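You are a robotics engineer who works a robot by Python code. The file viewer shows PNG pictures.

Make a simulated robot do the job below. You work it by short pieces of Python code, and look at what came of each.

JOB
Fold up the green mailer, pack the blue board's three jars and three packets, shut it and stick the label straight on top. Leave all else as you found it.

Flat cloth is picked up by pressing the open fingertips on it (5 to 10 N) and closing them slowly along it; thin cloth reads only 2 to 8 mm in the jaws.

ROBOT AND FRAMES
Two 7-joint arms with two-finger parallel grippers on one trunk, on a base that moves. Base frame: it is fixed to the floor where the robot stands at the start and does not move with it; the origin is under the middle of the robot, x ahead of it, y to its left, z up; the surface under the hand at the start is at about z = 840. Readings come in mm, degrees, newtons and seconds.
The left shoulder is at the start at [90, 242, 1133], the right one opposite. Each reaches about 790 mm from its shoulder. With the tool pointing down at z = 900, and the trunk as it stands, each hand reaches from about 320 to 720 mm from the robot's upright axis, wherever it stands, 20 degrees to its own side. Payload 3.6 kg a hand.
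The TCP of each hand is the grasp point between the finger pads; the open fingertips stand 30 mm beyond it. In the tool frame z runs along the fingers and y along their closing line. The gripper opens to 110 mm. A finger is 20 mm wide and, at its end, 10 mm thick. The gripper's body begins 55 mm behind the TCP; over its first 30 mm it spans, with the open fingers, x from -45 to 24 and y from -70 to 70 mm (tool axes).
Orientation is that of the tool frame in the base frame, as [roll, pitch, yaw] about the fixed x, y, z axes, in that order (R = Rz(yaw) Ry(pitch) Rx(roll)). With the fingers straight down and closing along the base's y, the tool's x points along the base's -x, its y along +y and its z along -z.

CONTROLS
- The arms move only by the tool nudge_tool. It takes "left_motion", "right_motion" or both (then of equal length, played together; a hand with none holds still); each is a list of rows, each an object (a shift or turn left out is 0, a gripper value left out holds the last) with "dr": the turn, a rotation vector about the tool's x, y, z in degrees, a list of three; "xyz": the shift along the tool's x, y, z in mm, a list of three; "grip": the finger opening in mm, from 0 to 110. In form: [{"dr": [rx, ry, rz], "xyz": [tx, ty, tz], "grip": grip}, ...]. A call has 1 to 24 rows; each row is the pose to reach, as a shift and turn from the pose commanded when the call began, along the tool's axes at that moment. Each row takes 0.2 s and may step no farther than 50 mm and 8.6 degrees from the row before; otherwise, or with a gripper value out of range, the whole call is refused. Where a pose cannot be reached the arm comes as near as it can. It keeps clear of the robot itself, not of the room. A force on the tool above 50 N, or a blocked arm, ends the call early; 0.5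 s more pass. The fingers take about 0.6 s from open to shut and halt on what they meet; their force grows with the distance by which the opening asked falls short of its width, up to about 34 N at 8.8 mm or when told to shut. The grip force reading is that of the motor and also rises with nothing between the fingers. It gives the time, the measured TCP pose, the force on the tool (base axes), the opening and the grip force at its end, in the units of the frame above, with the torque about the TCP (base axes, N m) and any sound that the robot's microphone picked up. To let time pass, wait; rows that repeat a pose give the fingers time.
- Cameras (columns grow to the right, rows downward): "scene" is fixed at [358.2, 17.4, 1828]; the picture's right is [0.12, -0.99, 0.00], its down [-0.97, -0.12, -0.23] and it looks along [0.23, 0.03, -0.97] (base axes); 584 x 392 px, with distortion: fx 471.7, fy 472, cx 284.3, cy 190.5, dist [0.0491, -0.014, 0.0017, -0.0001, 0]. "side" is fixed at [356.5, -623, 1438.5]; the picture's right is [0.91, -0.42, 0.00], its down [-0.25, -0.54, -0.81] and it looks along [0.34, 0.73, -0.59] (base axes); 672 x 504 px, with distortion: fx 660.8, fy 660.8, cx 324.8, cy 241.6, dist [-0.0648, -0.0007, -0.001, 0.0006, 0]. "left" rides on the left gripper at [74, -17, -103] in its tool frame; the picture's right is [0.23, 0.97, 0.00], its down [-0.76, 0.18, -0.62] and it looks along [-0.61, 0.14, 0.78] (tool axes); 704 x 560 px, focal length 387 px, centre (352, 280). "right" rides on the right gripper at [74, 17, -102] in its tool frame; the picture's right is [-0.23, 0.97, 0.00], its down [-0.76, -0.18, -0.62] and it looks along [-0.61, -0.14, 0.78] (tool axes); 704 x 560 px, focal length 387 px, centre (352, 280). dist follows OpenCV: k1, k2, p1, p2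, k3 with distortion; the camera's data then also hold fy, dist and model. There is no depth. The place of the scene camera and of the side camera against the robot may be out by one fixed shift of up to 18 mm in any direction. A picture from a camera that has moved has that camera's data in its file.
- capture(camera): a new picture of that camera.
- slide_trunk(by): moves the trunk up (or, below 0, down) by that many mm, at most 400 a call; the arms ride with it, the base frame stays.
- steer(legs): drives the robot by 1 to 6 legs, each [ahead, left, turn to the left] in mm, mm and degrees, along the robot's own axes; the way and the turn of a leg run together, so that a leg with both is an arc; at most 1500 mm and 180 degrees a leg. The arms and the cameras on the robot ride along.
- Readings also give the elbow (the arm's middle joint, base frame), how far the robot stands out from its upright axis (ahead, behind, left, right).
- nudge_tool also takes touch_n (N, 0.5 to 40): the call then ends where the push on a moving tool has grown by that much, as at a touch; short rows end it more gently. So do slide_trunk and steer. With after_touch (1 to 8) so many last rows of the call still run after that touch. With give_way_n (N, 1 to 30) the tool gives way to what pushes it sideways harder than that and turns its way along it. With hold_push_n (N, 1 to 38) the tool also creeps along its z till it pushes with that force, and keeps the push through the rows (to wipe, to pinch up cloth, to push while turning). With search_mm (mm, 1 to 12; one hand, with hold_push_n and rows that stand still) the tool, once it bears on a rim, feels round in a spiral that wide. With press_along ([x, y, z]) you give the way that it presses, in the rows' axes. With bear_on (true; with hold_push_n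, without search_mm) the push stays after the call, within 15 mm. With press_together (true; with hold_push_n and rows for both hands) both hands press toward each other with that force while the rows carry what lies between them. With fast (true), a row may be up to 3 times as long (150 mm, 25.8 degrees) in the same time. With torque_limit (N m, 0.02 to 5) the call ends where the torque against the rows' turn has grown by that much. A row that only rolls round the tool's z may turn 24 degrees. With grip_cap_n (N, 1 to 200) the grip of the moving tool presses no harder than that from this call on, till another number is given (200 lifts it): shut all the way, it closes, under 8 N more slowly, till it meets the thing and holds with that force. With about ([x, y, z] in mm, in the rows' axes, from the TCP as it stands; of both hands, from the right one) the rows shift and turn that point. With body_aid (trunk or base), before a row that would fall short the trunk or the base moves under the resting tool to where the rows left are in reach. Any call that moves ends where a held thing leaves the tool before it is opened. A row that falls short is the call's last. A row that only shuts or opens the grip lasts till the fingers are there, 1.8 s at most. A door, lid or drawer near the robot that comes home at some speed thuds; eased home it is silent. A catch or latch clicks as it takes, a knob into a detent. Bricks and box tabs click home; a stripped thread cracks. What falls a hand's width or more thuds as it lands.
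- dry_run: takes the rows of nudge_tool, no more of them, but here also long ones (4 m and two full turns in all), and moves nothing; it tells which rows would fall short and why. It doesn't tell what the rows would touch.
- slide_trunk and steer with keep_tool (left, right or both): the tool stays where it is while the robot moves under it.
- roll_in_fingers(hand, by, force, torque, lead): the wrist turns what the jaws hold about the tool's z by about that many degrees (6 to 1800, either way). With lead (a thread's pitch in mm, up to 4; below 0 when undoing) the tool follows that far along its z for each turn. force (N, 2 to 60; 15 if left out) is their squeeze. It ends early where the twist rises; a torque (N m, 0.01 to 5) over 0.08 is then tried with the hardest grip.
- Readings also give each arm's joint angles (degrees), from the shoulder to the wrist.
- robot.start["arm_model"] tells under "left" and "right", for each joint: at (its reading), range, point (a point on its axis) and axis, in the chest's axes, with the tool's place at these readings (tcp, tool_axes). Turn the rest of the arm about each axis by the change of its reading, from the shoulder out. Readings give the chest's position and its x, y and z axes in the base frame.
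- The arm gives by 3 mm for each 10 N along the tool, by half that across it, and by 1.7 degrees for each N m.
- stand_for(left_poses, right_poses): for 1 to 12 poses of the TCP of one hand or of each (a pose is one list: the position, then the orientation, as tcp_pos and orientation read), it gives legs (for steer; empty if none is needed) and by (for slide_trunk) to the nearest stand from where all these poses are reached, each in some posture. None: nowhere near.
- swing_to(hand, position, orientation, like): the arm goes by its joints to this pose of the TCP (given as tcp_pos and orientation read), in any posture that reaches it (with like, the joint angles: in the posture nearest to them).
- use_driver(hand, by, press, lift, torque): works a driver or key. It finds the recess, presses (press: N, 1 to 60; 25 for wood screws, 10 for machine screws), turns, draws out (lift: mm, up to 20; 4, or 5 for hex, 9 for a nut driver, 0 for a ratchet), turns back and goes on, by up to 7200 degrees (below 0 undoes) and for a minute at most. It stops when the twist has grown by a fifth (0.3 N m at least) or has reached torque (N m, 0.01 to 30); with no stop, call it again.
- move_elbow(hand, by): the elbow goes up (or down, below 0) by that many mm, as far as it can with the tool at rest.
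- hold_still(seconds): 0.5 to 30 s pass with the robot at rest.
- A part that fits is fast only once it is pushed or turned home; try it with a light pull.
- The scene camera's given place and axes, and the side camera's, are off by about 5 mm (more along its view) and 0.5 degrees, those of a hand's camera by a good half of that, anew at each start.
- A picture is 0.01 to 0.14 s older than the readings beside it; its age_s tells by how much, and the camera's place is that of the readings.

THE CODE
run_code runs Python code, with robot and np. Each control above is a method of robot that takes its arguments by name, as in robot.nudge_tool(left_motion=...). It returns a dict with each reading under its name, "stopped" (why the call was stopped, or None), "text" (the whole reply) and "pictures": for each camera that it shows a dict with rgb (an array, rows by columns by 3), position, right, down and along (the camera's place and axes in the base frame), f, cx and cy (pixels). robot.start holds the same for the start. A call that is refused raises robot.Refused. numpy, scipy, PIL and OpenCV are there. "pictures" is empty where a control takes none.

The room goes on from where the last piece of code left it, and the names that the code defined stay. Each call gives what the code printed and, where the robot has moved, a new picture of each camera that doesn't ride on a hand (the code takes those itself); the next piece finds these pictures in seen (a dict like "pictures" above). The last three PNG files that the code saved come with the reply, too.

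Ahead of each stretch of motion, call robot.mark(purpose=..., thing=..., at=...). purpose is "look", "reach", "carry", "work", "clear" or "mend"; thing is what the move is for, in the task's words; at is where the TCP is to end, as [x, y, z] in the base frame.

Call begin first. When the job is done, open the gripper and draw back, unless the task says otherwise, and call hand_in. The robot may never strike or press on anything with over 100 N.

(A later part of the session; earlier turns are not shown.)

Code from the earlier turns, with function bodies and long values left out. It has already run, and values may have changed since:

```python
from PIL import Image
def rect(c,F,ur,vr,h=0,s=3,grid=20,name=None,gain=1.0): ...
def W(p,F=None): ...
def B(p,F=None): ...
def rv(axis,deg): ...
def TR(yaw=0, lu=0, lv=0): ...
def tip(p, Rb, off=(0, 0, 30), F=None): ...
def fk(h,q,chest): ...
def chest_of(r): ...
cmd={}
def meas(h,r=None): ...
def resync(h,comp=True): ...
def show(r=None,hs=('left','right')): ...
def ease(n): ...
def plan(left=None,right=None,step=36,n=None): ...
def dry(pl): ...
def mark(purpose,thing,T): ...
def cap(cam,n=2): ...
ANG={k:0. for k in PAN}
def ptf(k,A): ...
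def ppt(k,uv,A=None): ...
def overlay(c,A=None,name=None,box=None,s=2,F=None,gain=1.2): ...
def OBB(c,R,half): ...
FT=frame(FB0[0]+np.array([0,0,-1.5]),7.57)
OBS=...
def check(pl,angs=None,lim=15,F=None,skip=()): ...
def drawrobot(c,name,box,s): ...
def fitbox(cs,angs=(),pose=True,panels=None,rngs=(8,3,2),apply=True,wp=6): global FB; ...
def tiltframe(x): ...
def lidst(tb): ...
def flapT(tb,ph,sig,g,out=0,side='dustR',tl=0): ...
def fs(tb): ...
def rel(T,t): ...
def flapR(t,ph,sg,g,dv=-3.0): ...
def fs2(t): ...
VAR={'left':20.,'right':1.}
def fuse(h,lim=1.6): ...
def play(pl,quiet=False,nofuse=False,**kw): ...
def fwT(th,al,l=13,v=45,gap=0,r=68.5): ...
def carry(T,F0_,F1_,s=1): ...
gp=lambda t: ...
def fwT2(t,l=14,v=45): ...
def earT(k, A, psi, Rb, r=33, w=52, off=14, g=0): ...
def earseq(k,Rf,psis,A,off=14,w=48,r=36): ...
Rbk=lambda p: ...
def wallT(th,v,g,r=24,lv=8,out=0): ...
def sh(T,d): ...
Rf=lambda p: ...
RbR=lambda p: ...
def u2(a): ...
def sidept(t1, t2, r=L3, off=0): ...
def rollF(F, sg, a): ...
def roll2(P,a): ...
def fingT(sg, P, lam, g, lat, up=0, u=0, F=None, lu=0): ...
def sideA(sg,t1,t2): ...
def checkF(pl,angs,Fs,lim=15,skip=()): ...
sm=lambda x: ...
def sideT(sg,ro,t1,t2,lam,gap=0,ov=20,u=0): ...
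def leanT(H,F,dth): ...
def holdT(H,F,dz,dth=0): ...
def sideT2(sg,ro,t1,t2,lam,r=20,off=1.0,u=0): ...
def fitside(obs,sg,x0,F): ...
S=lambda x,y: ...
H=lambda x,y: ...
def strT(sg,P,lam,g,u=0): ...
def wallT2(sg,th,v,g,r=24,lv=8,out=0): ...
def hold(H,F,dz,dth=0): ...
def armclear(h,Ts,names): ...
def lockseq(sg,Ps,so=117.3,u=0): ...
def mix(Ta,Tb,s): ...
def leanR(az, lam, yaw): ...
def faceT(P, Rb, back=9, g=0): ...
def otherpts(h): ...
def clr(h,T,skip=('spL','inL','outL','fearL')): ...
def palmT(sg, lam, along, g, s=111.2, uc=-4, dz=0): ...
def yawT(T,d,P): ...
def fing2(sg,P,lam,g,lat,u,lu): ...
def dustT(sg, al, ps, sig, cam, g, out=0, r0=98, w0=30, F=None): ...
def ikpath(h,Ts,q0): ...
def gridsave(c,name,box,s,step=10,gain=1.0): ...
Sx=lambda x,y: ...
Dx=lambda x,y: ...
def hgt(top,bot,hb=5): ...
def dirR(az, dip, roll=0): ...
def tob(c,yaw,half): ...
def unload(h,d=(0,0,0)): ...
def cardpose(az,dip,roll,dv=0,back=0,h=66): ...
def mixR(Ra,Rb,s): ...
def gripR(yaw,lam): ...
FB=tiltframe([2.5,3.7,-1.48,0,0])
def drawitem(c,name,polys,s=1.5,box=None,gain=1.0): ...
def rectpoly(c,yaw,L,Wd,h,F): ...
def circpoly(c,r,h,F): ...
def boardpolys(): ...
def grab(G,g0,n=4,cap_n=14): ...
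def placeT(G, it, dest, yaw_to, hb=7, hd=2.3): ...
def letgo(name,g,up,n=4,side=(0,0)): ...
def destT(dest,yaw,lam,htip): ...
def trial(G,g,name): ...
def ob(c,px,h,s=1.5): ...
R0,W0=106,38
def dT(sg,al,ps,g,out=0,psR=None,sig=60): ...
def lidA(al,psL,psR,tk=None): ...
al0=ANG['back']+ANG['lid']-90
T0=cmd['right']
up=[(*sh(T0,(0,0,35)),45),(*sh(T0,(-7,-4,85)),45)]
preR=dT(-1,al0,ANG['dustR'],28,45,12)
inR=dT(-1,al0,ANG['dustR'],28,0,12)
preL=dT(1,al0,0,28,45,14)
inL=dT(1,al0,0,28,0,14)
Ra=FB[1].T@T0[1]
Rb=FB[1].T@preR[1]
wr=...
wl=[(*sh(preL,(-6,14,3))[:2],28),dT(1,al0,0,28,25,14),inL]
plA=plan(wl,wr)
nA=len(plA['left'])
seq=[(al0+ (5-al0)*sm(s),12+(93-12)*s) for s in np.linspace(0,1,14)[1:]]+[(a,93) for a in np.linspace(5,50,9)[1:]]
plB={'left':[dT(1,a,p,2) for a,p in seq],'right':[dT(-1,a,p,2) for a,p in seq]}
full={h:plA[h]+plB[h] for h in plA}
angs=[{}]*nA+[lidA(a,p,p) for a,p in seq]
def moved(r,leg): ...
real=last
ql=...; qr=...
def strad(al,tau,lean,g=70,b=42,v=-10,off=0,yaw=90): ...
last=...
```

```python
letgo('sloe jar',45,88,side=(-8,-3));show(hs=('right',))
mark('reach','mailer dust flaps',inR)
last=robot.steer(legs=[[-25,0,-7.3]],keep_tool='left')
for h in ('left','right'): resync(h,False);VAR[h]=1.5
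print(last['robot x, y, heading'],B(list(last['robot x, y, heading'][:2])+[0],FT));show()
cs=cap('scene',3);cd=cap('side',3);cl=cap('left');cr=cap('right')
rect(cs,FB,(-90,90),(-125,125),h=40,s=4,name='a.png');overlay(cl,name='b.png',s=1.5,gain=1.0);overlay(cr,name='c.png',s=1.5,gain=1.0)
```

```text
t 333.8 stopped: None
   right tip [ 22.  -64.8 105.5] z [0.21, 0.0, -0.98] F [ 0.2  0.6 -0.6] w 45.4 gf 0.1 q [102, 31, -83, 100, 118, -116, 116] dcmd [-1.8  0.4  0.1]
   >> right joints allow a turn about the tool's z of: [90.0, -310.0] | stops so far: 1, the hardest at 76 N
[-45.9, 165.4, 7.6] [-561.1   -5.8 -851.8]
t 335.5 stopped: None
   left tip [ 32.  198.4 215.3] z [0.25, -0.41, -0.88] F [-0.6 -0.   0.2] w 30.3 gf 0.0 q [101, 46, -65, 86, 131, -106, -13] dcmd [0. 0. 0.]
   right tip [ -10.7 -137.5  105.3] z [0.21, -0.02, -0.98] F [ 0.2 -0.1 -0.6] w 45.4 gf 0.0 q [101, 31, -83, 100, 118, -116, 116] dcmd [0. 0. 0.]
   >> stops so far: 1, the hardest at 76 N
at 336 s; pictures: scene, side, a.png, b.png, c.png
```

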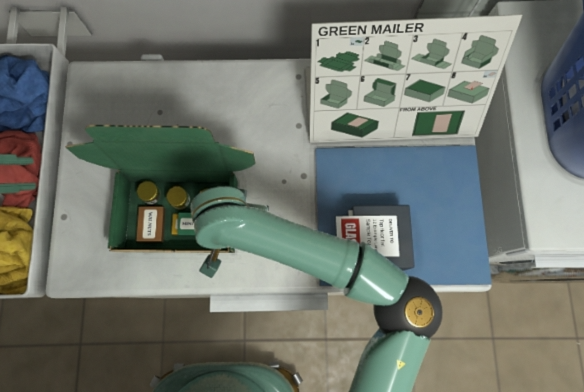

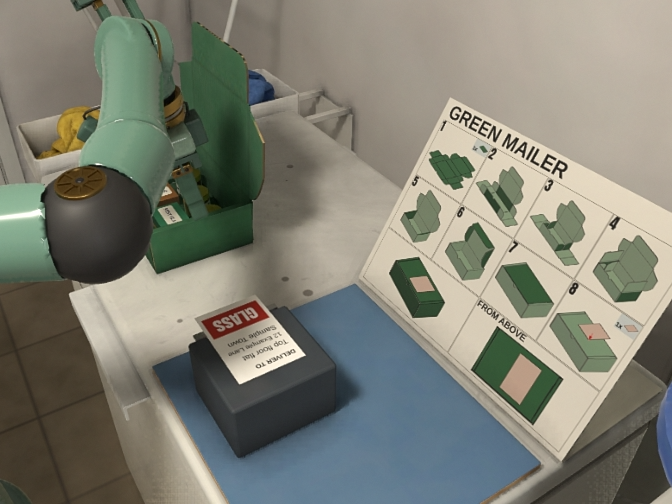

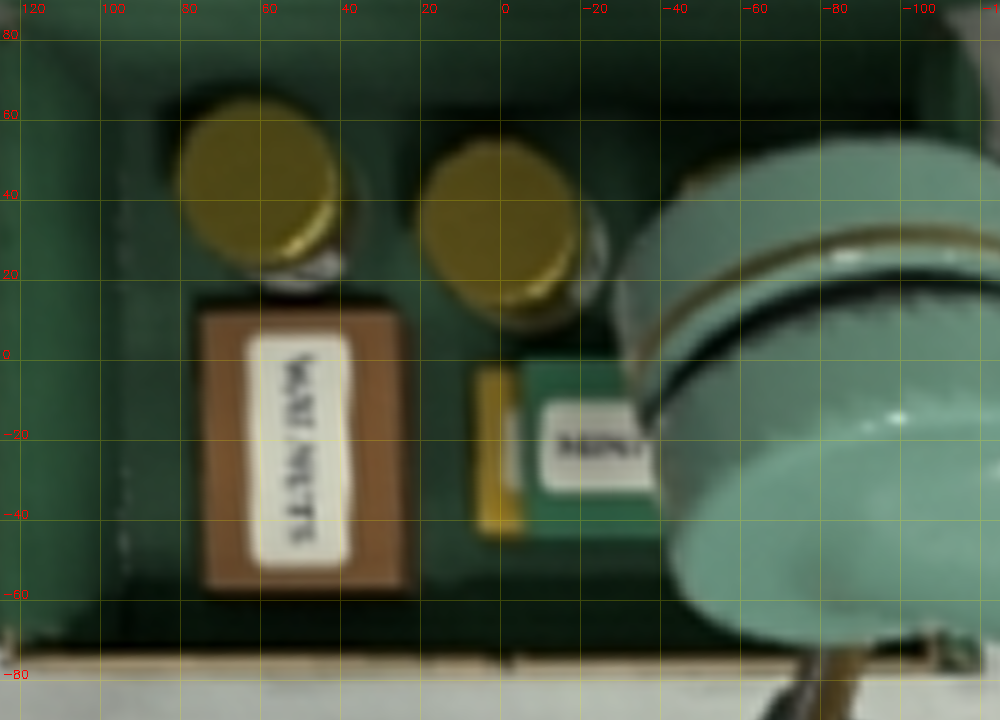

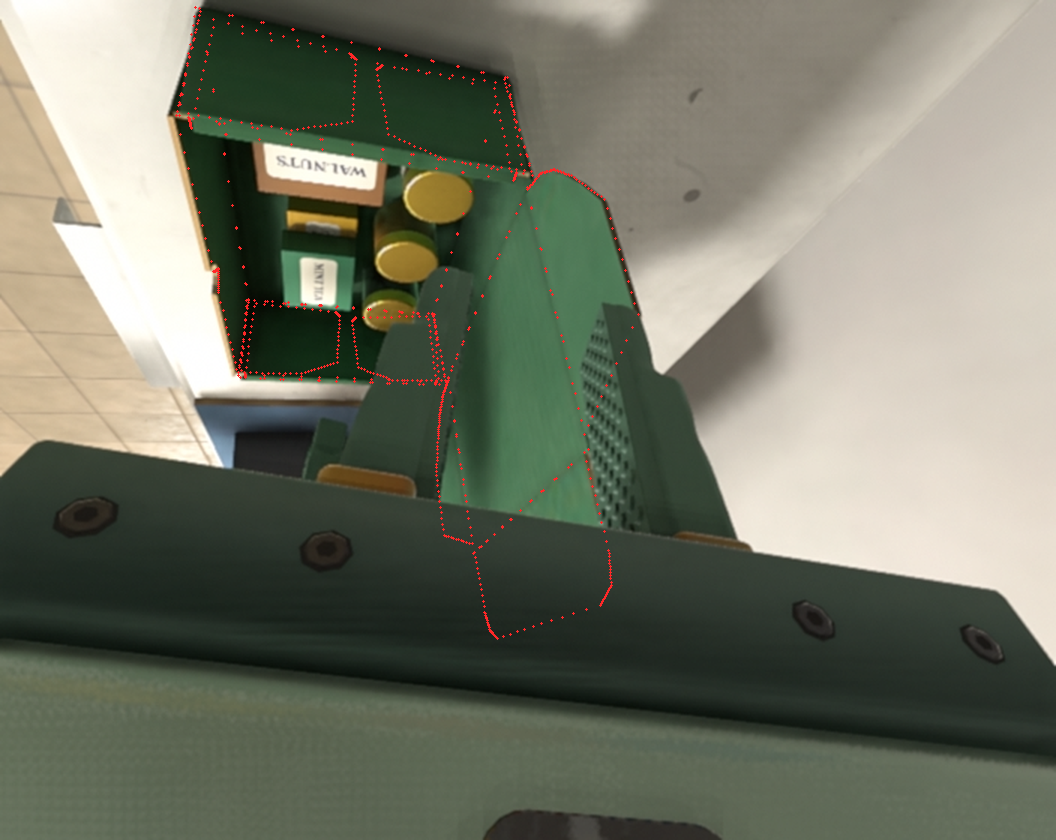

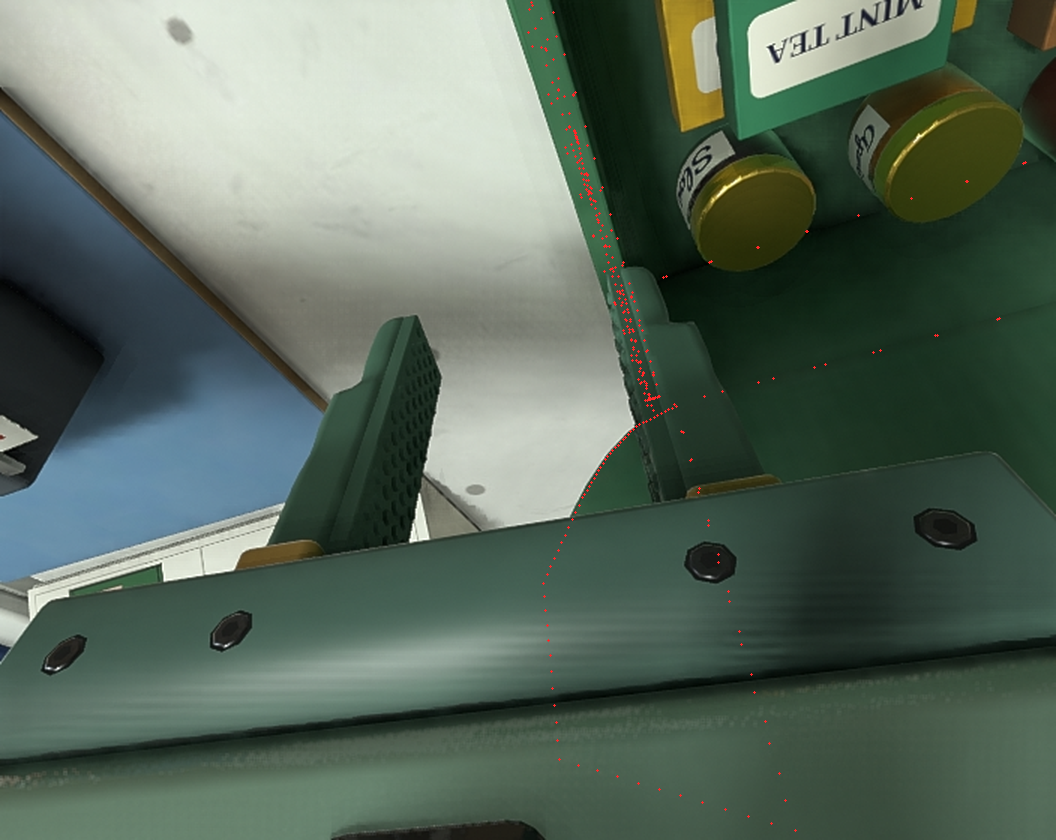

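```python
fitbox([cs,cd,cl,cr],angs=('back','lid','dustL','dustR','tuck'),pose=False,panels=['lid','tuck','dustL','dustR'])
al0=ANG['back']+ANG['lid']-90
preR=dT(-1,al0,ANG['dustR'],28,45,14);inR=dT(-1,al0,ANG['dustR'],28,0,14)
preL=dT(1,al0,ANG['dustL'],28,45,14);inL=dT(1,al0,ANG['dustL'],28,0,14)
Ra=FB[1].T@cmd['right'][1];Rb=FB[1].T@preR[1]
wr=[(*tip((5,-165,160),mixR(Ra,Rb,.4)),36),(*tip((42,-190,205),mixR(Ra,Rb,.85)),30),(*sh(preR,(0,-12,2))[:2],28),dT(-1,al0,ANG['dustR'],28,25,14),inR]
wl=[(*sh(preL,(-4,12,0))[:2],28),dT(1,al0,ANG['dustL'],28,25,14),inL]
plA=plan(wl,wr,step=32);nA=len(plA['left']);print(nA)
check(plA,lim=16)
seq=[(al0+ (5-al0)*sm(s),14+(93-14)*s) for s in np.linspace(0,1,14)[1:]]+[(a,93) for a in np.linspace(5,50,9)[1:]]
plB={'left':[dT(1,a,p,2) for a,p in seq],'right':[dT(-1,a,p,2) for a,p in seq]}
full={h:plA[h]+plB[h] for h in plA};angs=[{}]*nA+[lidA(a,p,p) for a,p in seq]
check(full,angs,lim=20,skip=('dustL','dustR'))
for h in full: armclear(h,full[h],['stand','label','basket','cloths','table','handle'])
dry(plA);dry(full)
```

```text
fit [63, 60, 13, 5] d [-0. -0. -0.] centre [2.5 3.7] yaw -1.48 {'back': np.float64(84.5), 'lid': np.float64(1.9), 'dustL': np.float64(-0.5), 'dustR': np.float64(7.5), 'tuck': np.float64(-0.6)} rms 0.65
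19
CHECK n=19: left/f+/dustL 10@18; left/f-/dustL 12@18; right/f+/dustR 14@18; right/f-/dustR 13@18 {'left': [101, 27, -69, 56, 137, -109, -11], 'right': [91, 24, -49, 65, 126, -120, 5]}
CHECK n=40: clear {'left': [91, 33, -110, 132, 32, -125, 151], 'right': [82, 28, -101, 129, 36, -135, 150]}
left ['stand', 'label', 'basket', 'cloths', 'table', 'handle'] [390 373 127  89  95 178] end [390, 373, 127, 89, 95, 178] elbow [-201.2  383.3  222.4]
right ['stand', 'label', 'basket', 'cloths', 'table', 'handle'] [ 60  72 331 342  96 109] end [60, 72, 331, 342, 96, 109] elbow [-197.4 -370.3  179.9]
DRY: every row is in reach
DRY: every row is in reach
at 336 s; pictures: scene, side
```

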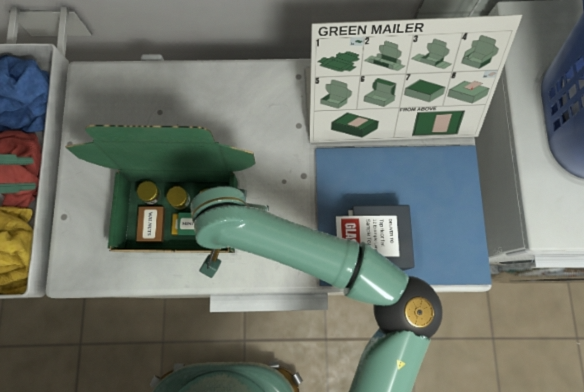

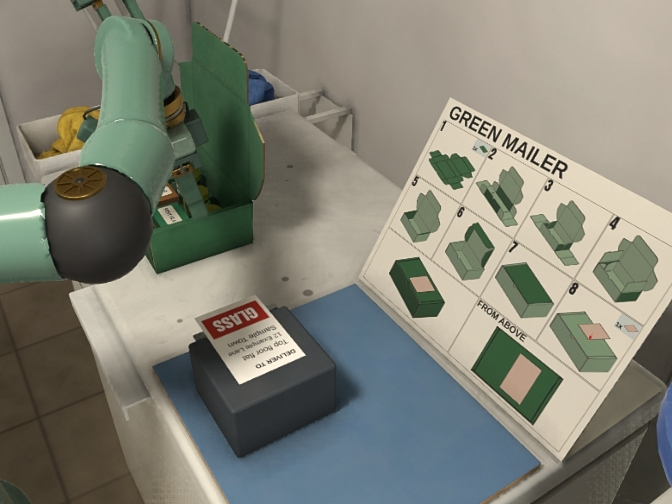

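```python
mark('reach','mailer dust flaps',inR);play(plA)
cs=cap('scene',2);cd=cap('side',2);cl=cap('left');cr=cap('right')
overlay(cl,name='a.png',s=1.5,gain=1.0);overlay(cr,name='b.png',s=1.5,gain=1.0);drawrobot(cd,'c.png',(60,0,360,290),3.2)
```

```text
t 340.4 stopped: None
   left tip [ 86.4 138.7 175.8] z [0.07, -0.49, -0.87] F [-0.  -0.4  0.1] w 29.2 gf 0.0 q [101, 26, -69, 56, 137, -109, -11] dcmd [-0.6 -3.2  1. ]
   right tip [  80.9 -143.8  174.7] z [0.06, 0.48, -0.87] F [ 0.4  0.3 -0.4] w 29.0 gf 0.1 q [91, 24, -50, 65, 126, -119, 4] dcmd [-0.8 -2.  -0.3]
   >> left joints allow a turn about the tool's z of: [190.0, -200.0] | right joints allow a turn about the tool's z of: [200.0, -200.0] | stops so far: 1, the hardest at 76 N
at 340 s; pictures: scene, side, a.png, b.png, c.png
```

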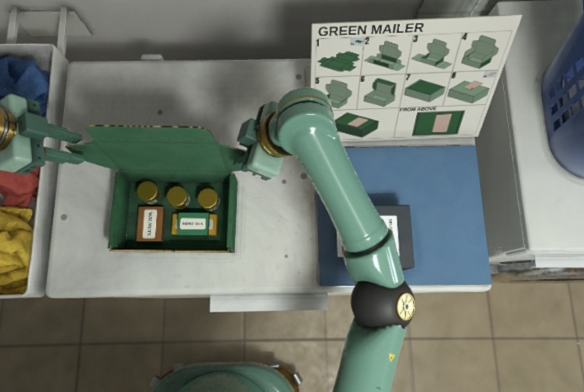

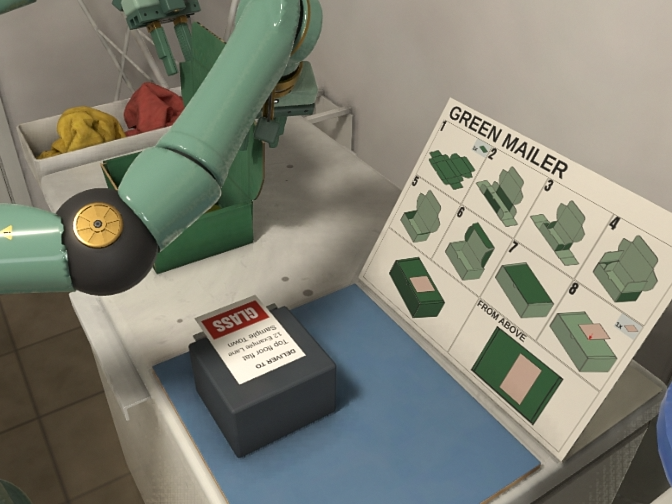

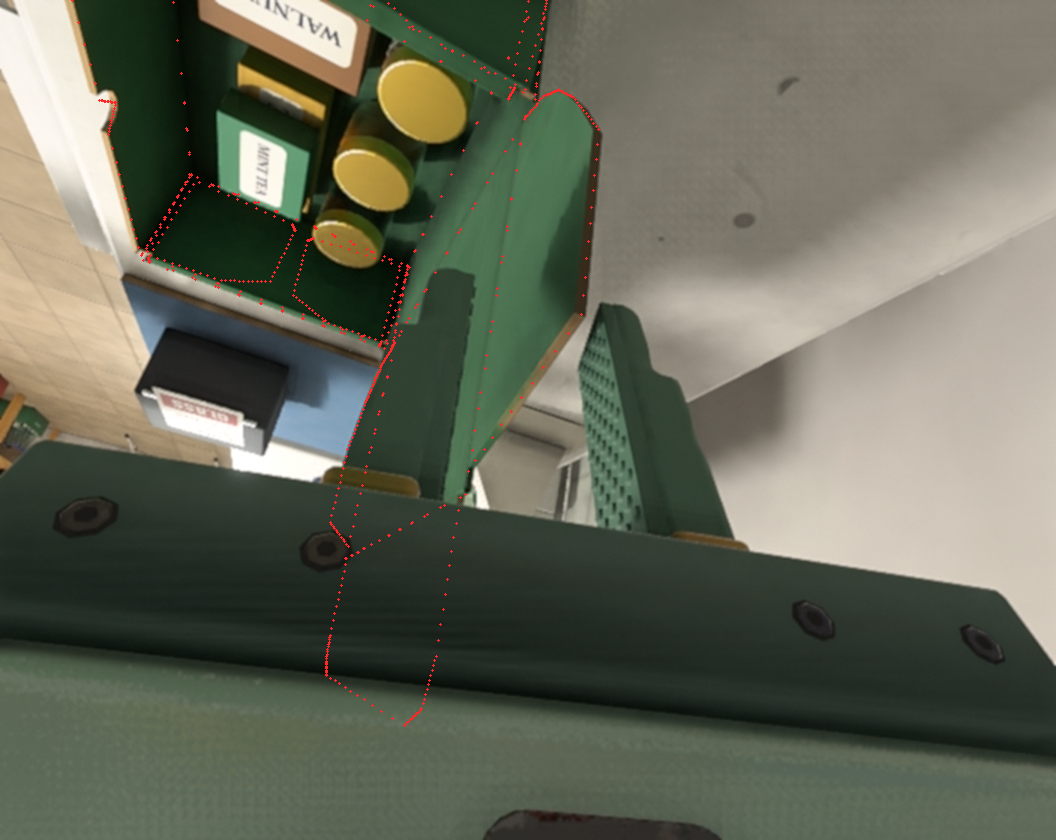

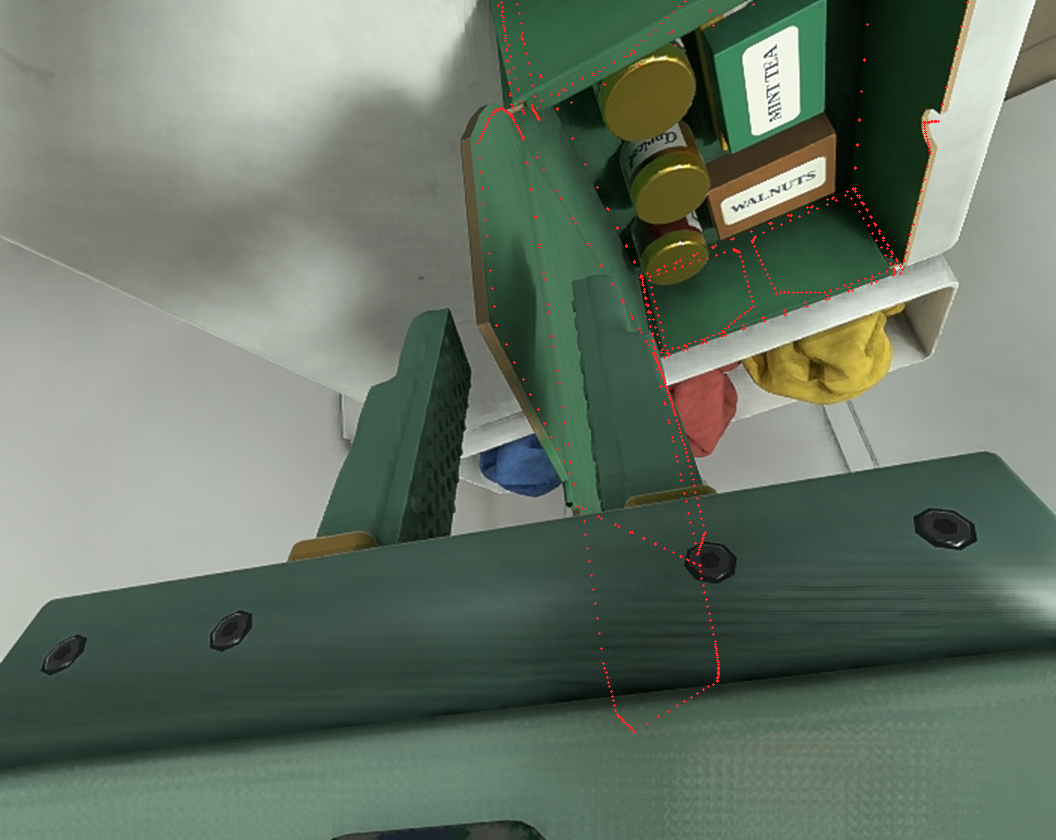

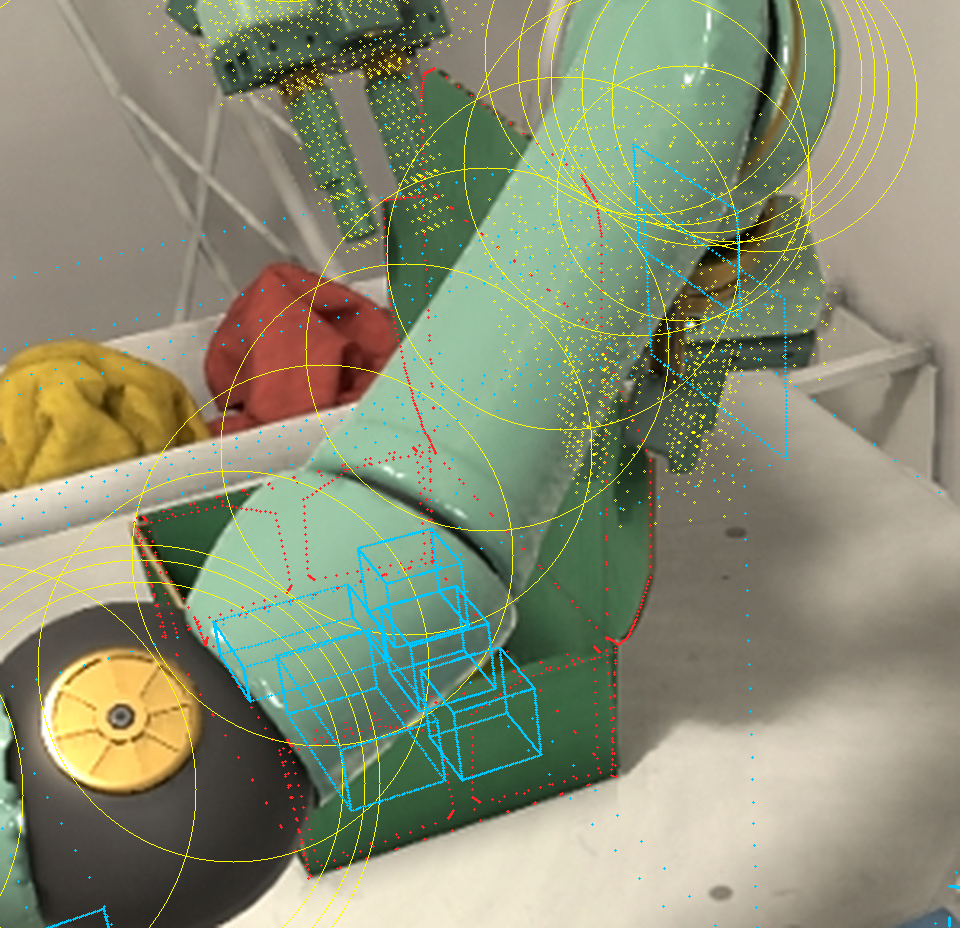

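```python
for h in('left','right'):
    p,R=meas(h);cmd[h]=((cmd[h][0]+p)/2,cmd[h][1])
pl={h:[dT(sg,al0,10,14,0,14),dT(sg,al0,10,0,0,14)] for h,sg in(('left',1),('right',-1))}
mark('work','mailer dust flaps',plB['right'][12]);play(pl,nofuse=True,grip_cap_n=24)
if not last['stopped'] and all(0.5<last[h+'_width']<6 for h in pl):
    seq=[(al0+(6-al0)*sm(s),14+(93-14)*s) for s in ease(15)]
    pl={'left':[dT(1,a,p,0) for a,p in seq],'right':[dT(-1,a,p,0) for a,p in seq]}
    play(pl,nofuse=True);ANG.update(lidA(6,93,93))
cs=cap('scene',2);cd=cap('side',2);cl=cap('left');cr=cap('right')
overlay(cl,name='a.png',s=1.5,gain=1.0);overlay(cr,name='b.png',s=1.5,gain=1.0);overlay(cs,name='c.png',box=(50,105,290,280),s=4)
```

```text
t 342.2 stopped: None
   left tip [ 79.8 142.6 176.5] z [0.06, -0.49, -0.87] F [ 0.1 -3.1 -0.3] w 1.9 gf 20.9 q [100, 28, -69, 58, 138, -109, -10] dcmd [-0.   1.3  1.3]
   right tip [  80.3 -140.1  176. ] z [0.06, 0.49, -0.87] F [-0.2  3.   1.5] w 1.8 gf 20.8 q [91, 24, -50, 65, 126, -119, 4] dcmd [0.3 1.2 0.8]
   >> left joints allow a turn about the tool's z of: [190.0, -200.0] | right joints allow a turn about the tool's z of: [200.0, -200.0] | stops so far: 1, the hardest at 76 N
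t 345.7 stopped: None
   left tip [ 31.7 103.7 170.2] z [0.59, 0.03, -0.81] F [0.7 2.7 1.1] w 1.9 gf 20.9 q [113, 32, -92, 107, 96, -100, 109] dcmd [ 0.4  1.4 -0.3]
   right tip [  30.6 -101.1  172.1] z [0.59, -0.03, -0.81] F [-0.5 -2.9  1.2] w 1.8 gf 21.2 q [100, 26, -76, 106, 97, -121, 120] dcmd [-0.7  0.9  1.6]
   >> left joints allow a turn about the tool's z of: [280.0, -60.0] | right joints allow a turn about the tool's z of: [50.0, -290.0] | stops so far: 1, the hardest at 76 N
at 346 s; pictures: scene, side, a.png, b.png, c.png
```

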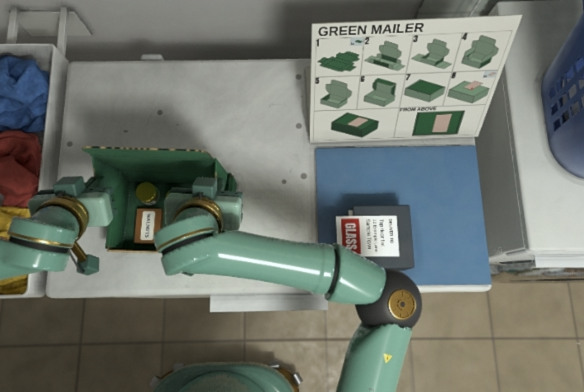

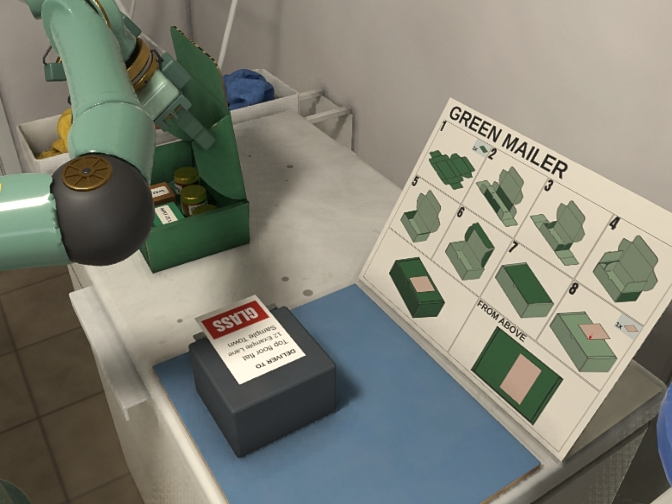

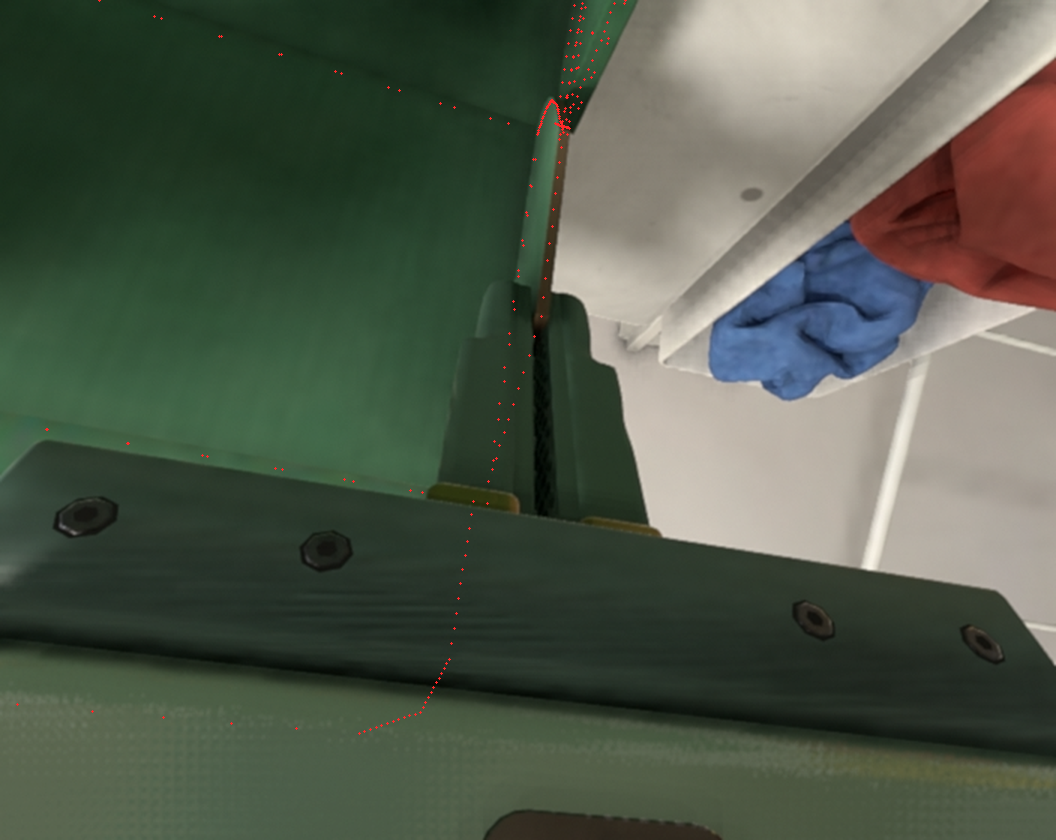

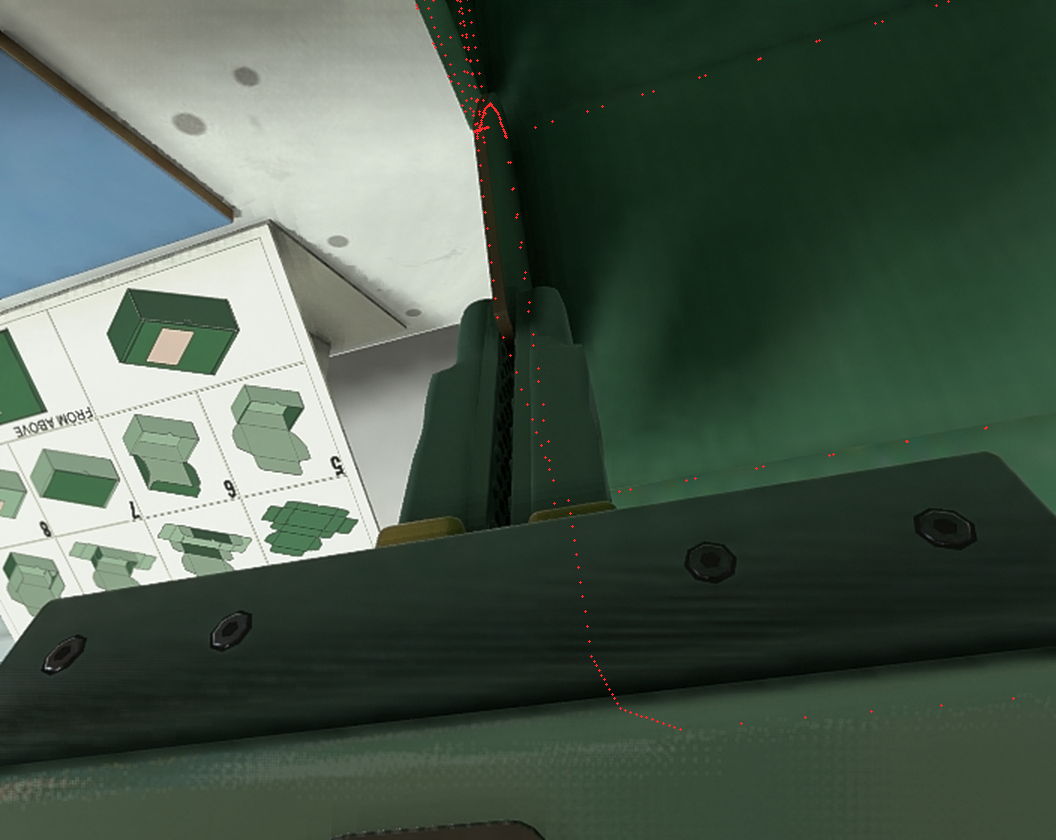

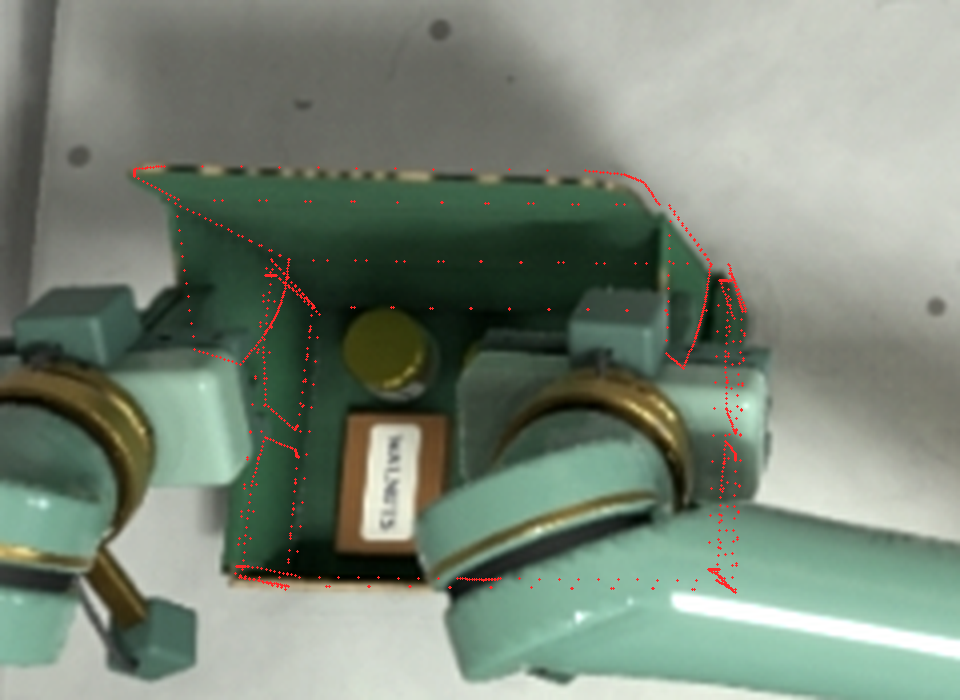

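```python
FBold=FB
fitbox([cs,cd,cl,cr],angs=('back','lid','dustL','dustR','tuck'),panels=['lid','tuck','outL','outR','dustL','dustR','base'])
overlay(cs,name='c.png',box=(50,105,290,280),s=4)
a=overlay(cl,box=(320,0,440,130),s=5,gain=1.3);b=overlay(cr,box=(270,0,390,130),s=5,gain=2.2)
a2=np.array(Image.fromarray(np.clip(cl['rgb']*1.3,0,255).astype(np.uint8)).crop((320,0,440,130)).resize((600,650),Image.LANCZOS));b2=np.array(Image.fromarray(np.clip(cr['rgb']*2.5,0,255).astype(np.uint8)).crop((270,0,390,130)).resize((600,650),Image.LANCZOS))
Image.fromarray(np.hstack([a2,b2])).save('a.png');overlay(cd,name='b.png',box=(80,10,300,290),s=3.5)
show()
```

```text
fit [35, 31, 1, 6] d [ 0.2  4.3 -0.7] centre [2.8 8. ] yaw -2.19 {'back': np.float64(84.7), 'lid': np.float64(11.8), 'dustL': np.float64(93.6), 'dustR': np.float64(89.1), 'tuck': np.float64(0.4)} rms 0.71
t 345.7 stopped: None
   left tip [ 30.3  99.7 170.2] z [0.59, 0.04, -0.81] F [0.7 2.8 1.1] w 1.9 gf 20.9 q [113, 32, -92, 107, 96, -100, 109] dcmd [ 0.4  1.4 -0.3]
   right tip [  31.8 -105.1  172.1] z [0.59, -0.02, -0.81] F [-0.5 -2.9  1.2] w 1.8 gf 21.2 q [100, 26, -76, 106, 97, -121, 120] dcmd [-0.7  0.9  1.6]
   >> left joints allow a turn about the tool's z of: [280.0, -60.0] | right joints allow a turn about the tool's z of: [50.0, -290.0] | stops so far: 1, the hardest at 76 N
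at 346 s; pictures: c.png, a.png, b.png
```

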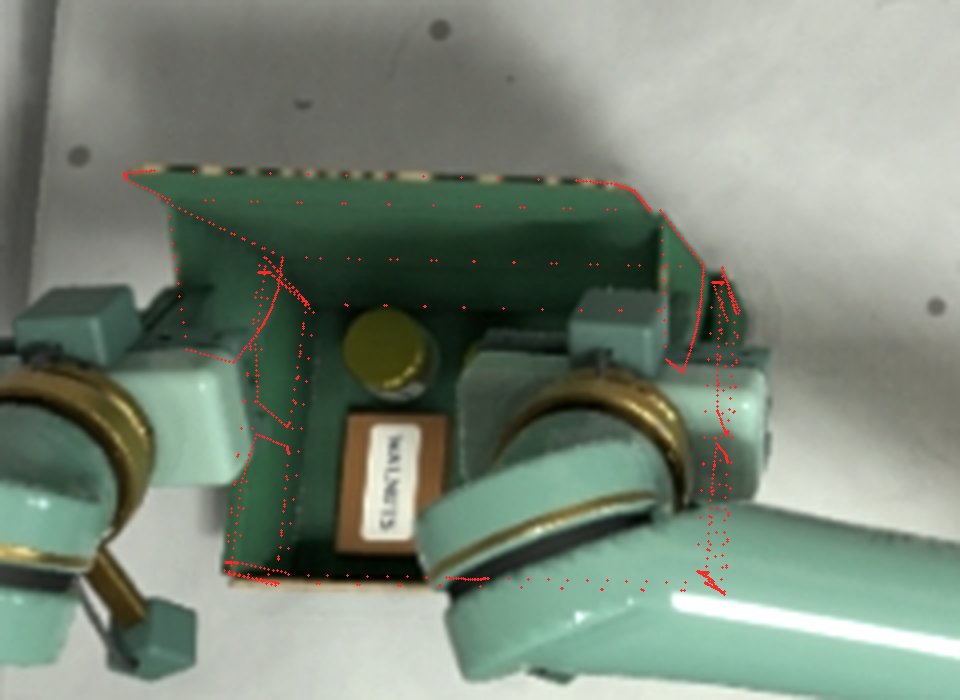

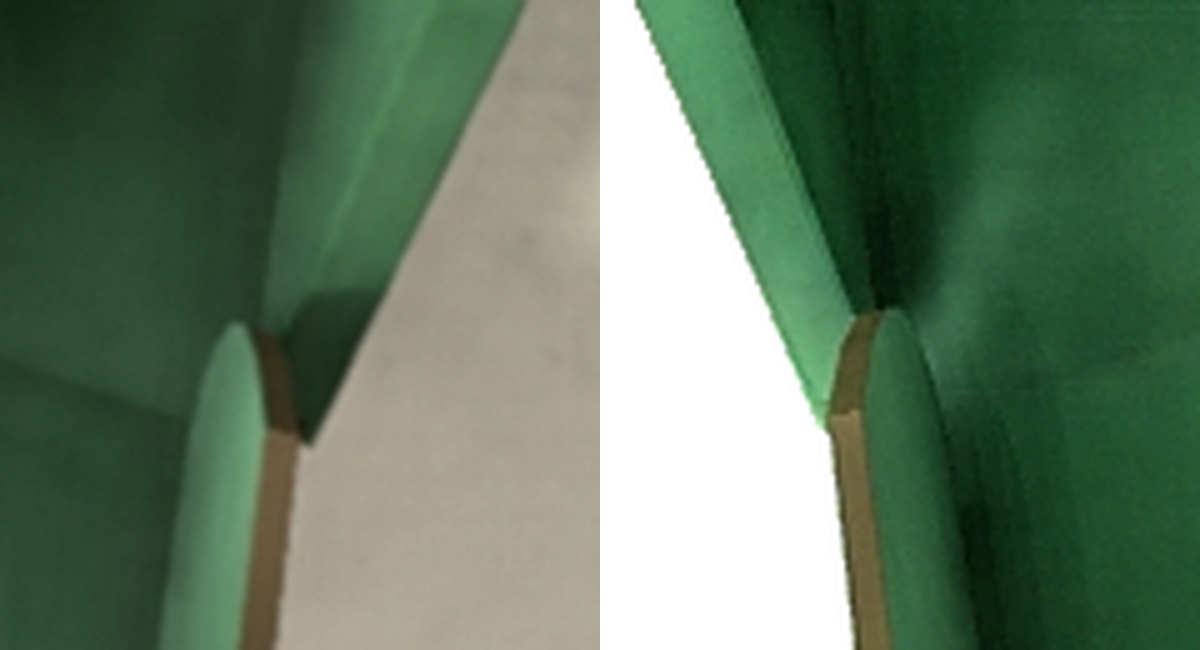

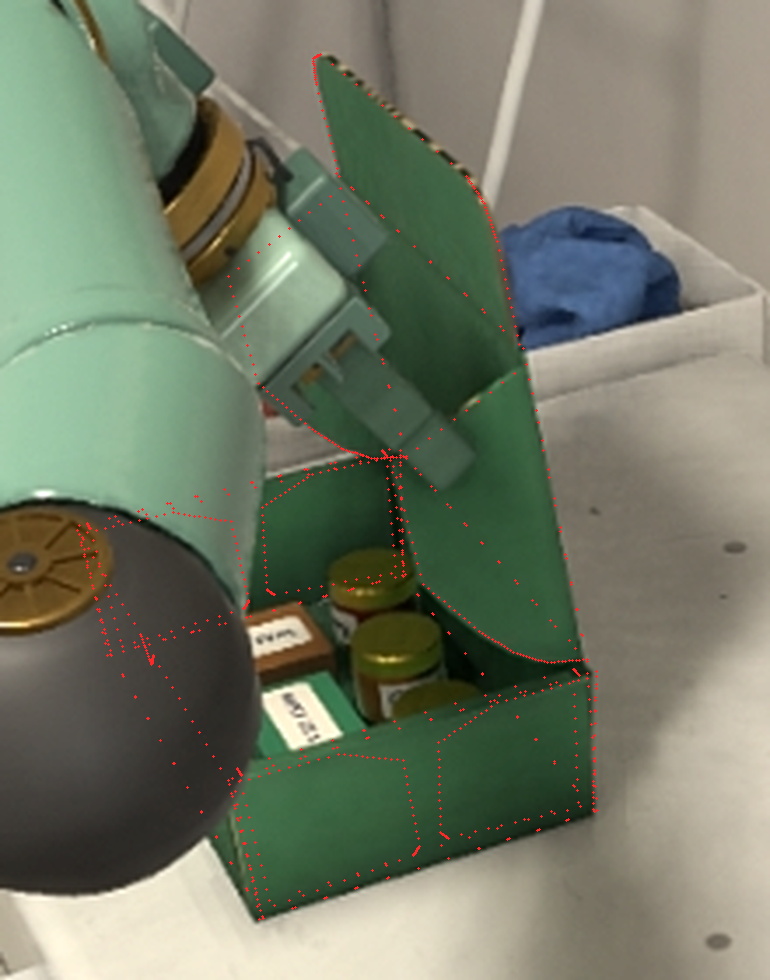

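```python
FBfit=FB;FB=FBold
print('L outer',[ob(cl,p,71.5,1) for p in((424.8,0),(382.6,89))],'inner',[ob(cl,p,71.5,1) for p in((404,9),(383,55))])
print('R outer',[ob(cr,p,71.5,1) for p in((277.2,0),(314.4,85.6))],'inner',[ob(cr,p,71.5,1) for p in((297.6,0),(321,63))])
A=dict(ANG)
for c,k,sg,pts in((cl,'dustL',1,[(379.6,86.4),(373.4,86),(376,66.5),(370,65)]),(cr,'dustR',-1,[(316.2,82.6),(322,82.2),(321,63),(326,62)])):
    for px,uv in zip(pts,[(206,163.6),(206,163.6),(176,146),(176,146)]):
        X=ppt(k,(uv[0],sg*uv[1]),A);print(k,X.round(1),ob(c,px,X[2],1))
gridsave(cs,'a.png',(95,165,250,262),6.5,10)
```

```text
L outer [array([ 17.6, 117.3,  71.5]), array([ 72.4, 116.5,  71.5])] inner [array([ 24.5, 110.5,  71.5]), array([ 50.8, 109.5,  71.5])]
R outer [array([  17.2, -113.7,   71.5]), array([  68.7, -114.6,   71.5])] inner [array([  20.2, -105.5,   71.5]), array([  55.5, -106.4,   71.5])]
dustL [ 13.5 100.3 125.9] [ 13.2 102.2 125.9]
dustL [ 13.5 100.3 125.9] [ 13.9 100.  125.9]
dustL [ 34.3 101.4  98.1] [ 32.6 103.4  98.1]
dustL [ 34.3 101.4  98.1] [ 32.8 100.7  98.1]
dustR [  13.4 -104.9  125.9] [  10.6 -100.3  125.9]
dustR [  13.4 -104.9  125.9] [ 11.2 -98.3 125.9]
dustR [  34.3 -104.6   98.1] [  29.8 -101.3   98.1]
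dustR [  34.3 -104.6   98.1] [ 30.1 -99.1  98.1]
at 346 s; pictures: a.png
```

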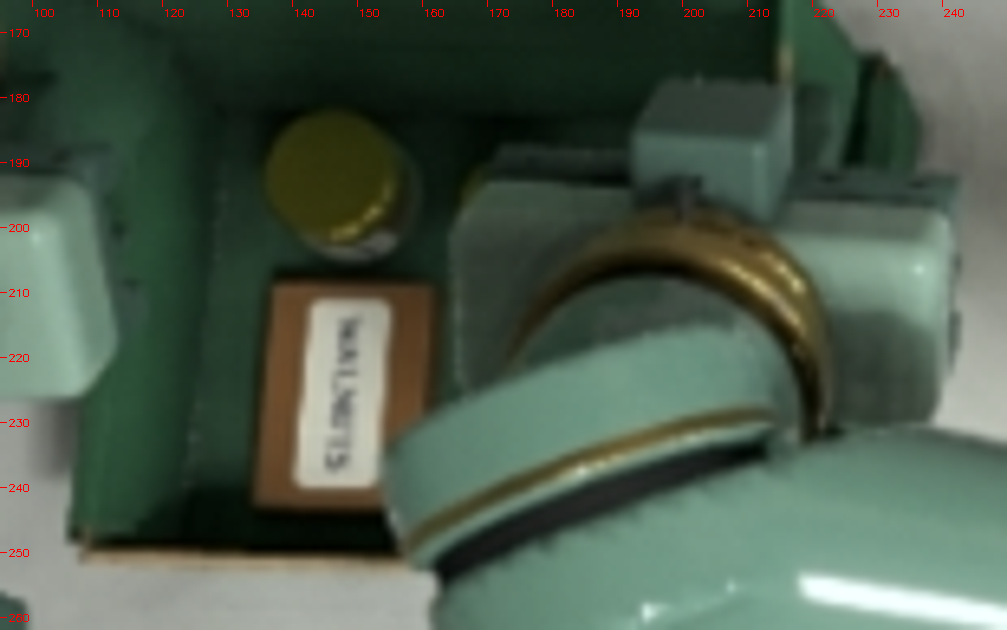

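```python
FB=tiltframe([2.5-1.3,3.7+2.5,-1.48-0.9,0,0]);ANG.update(back=84.7,lid=11.5,dustL=93,dustR=93,tuck=0)
Hn=W(ppt('lid',(142,0)));ax=FB[1]@np.array([0,-1.,0]);print(B(Hn))
def hinge(T,d,shift=(0,0,0)):
    Rr=rv(ax,d);return (Hn+Rr@(T[0]-Hn)+FB[1]@np.array(shift,float),Rr@T[1],0)
ss=ease(11)
pl={h:[hinge(cmd[h],44*s,(-1.5*s,0,0)) for s in ss] for h in('left','right')}
check(pl,[{'lid':11.5+44*s} for s in ss],lim=20,skip=('dustL','dustR'))
mark('work','mailer lid',pl['right'][-1]);play(pl,nofuse=True);ANG.update(back=86,lid=54.2)
cs=cap('scene',2);cd=cap('side',2);cl=cap('left');cr=cap('right')
overlay(cl,name='a.png',s=1.5,gain=1.3);overlay(cr,name='b.png',s=1.5,gain=1.3);overlay(cd,name='c.png',box=(60,40,300,290),s=3.5)
```

```text
[79.8  0.  69. ]
CHECK n=11: clear {'left': [91, 34, -111, 132, 31, -123, 151], 'right': [83, 27, -102, 129, 38, -137, 151]}
t 348.3 stopped: None
   left tip [-28.9 102.7 108.6] z [0.99, 0.04, -0.17] F [-0.1  2.3  1.5] w 1.9 gf 21.0 q [90, 35, -109, 133, 30, -124, 150] dcmd [-1.7  2.7  0.3]
   right tip [ -23.4 -103.   111.3] z [0.99, -0.02, -0.16] F [ 0.2 -2.8  2.6] w 1.8 gf 21.0 q [81, 27, -100, 129, 36, -137, 149] dcmd [1.5 1.1 0.7]
   >> left joints allow a turn about the tool's z of: [360.0, -130.0] | right joints allow a turn about the tool's z of: [120.0, -360.0] | stops so far: 1, the hardest at 76 N
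at 348 s; pictures: scene, side, a.png, b.png, c.png
```

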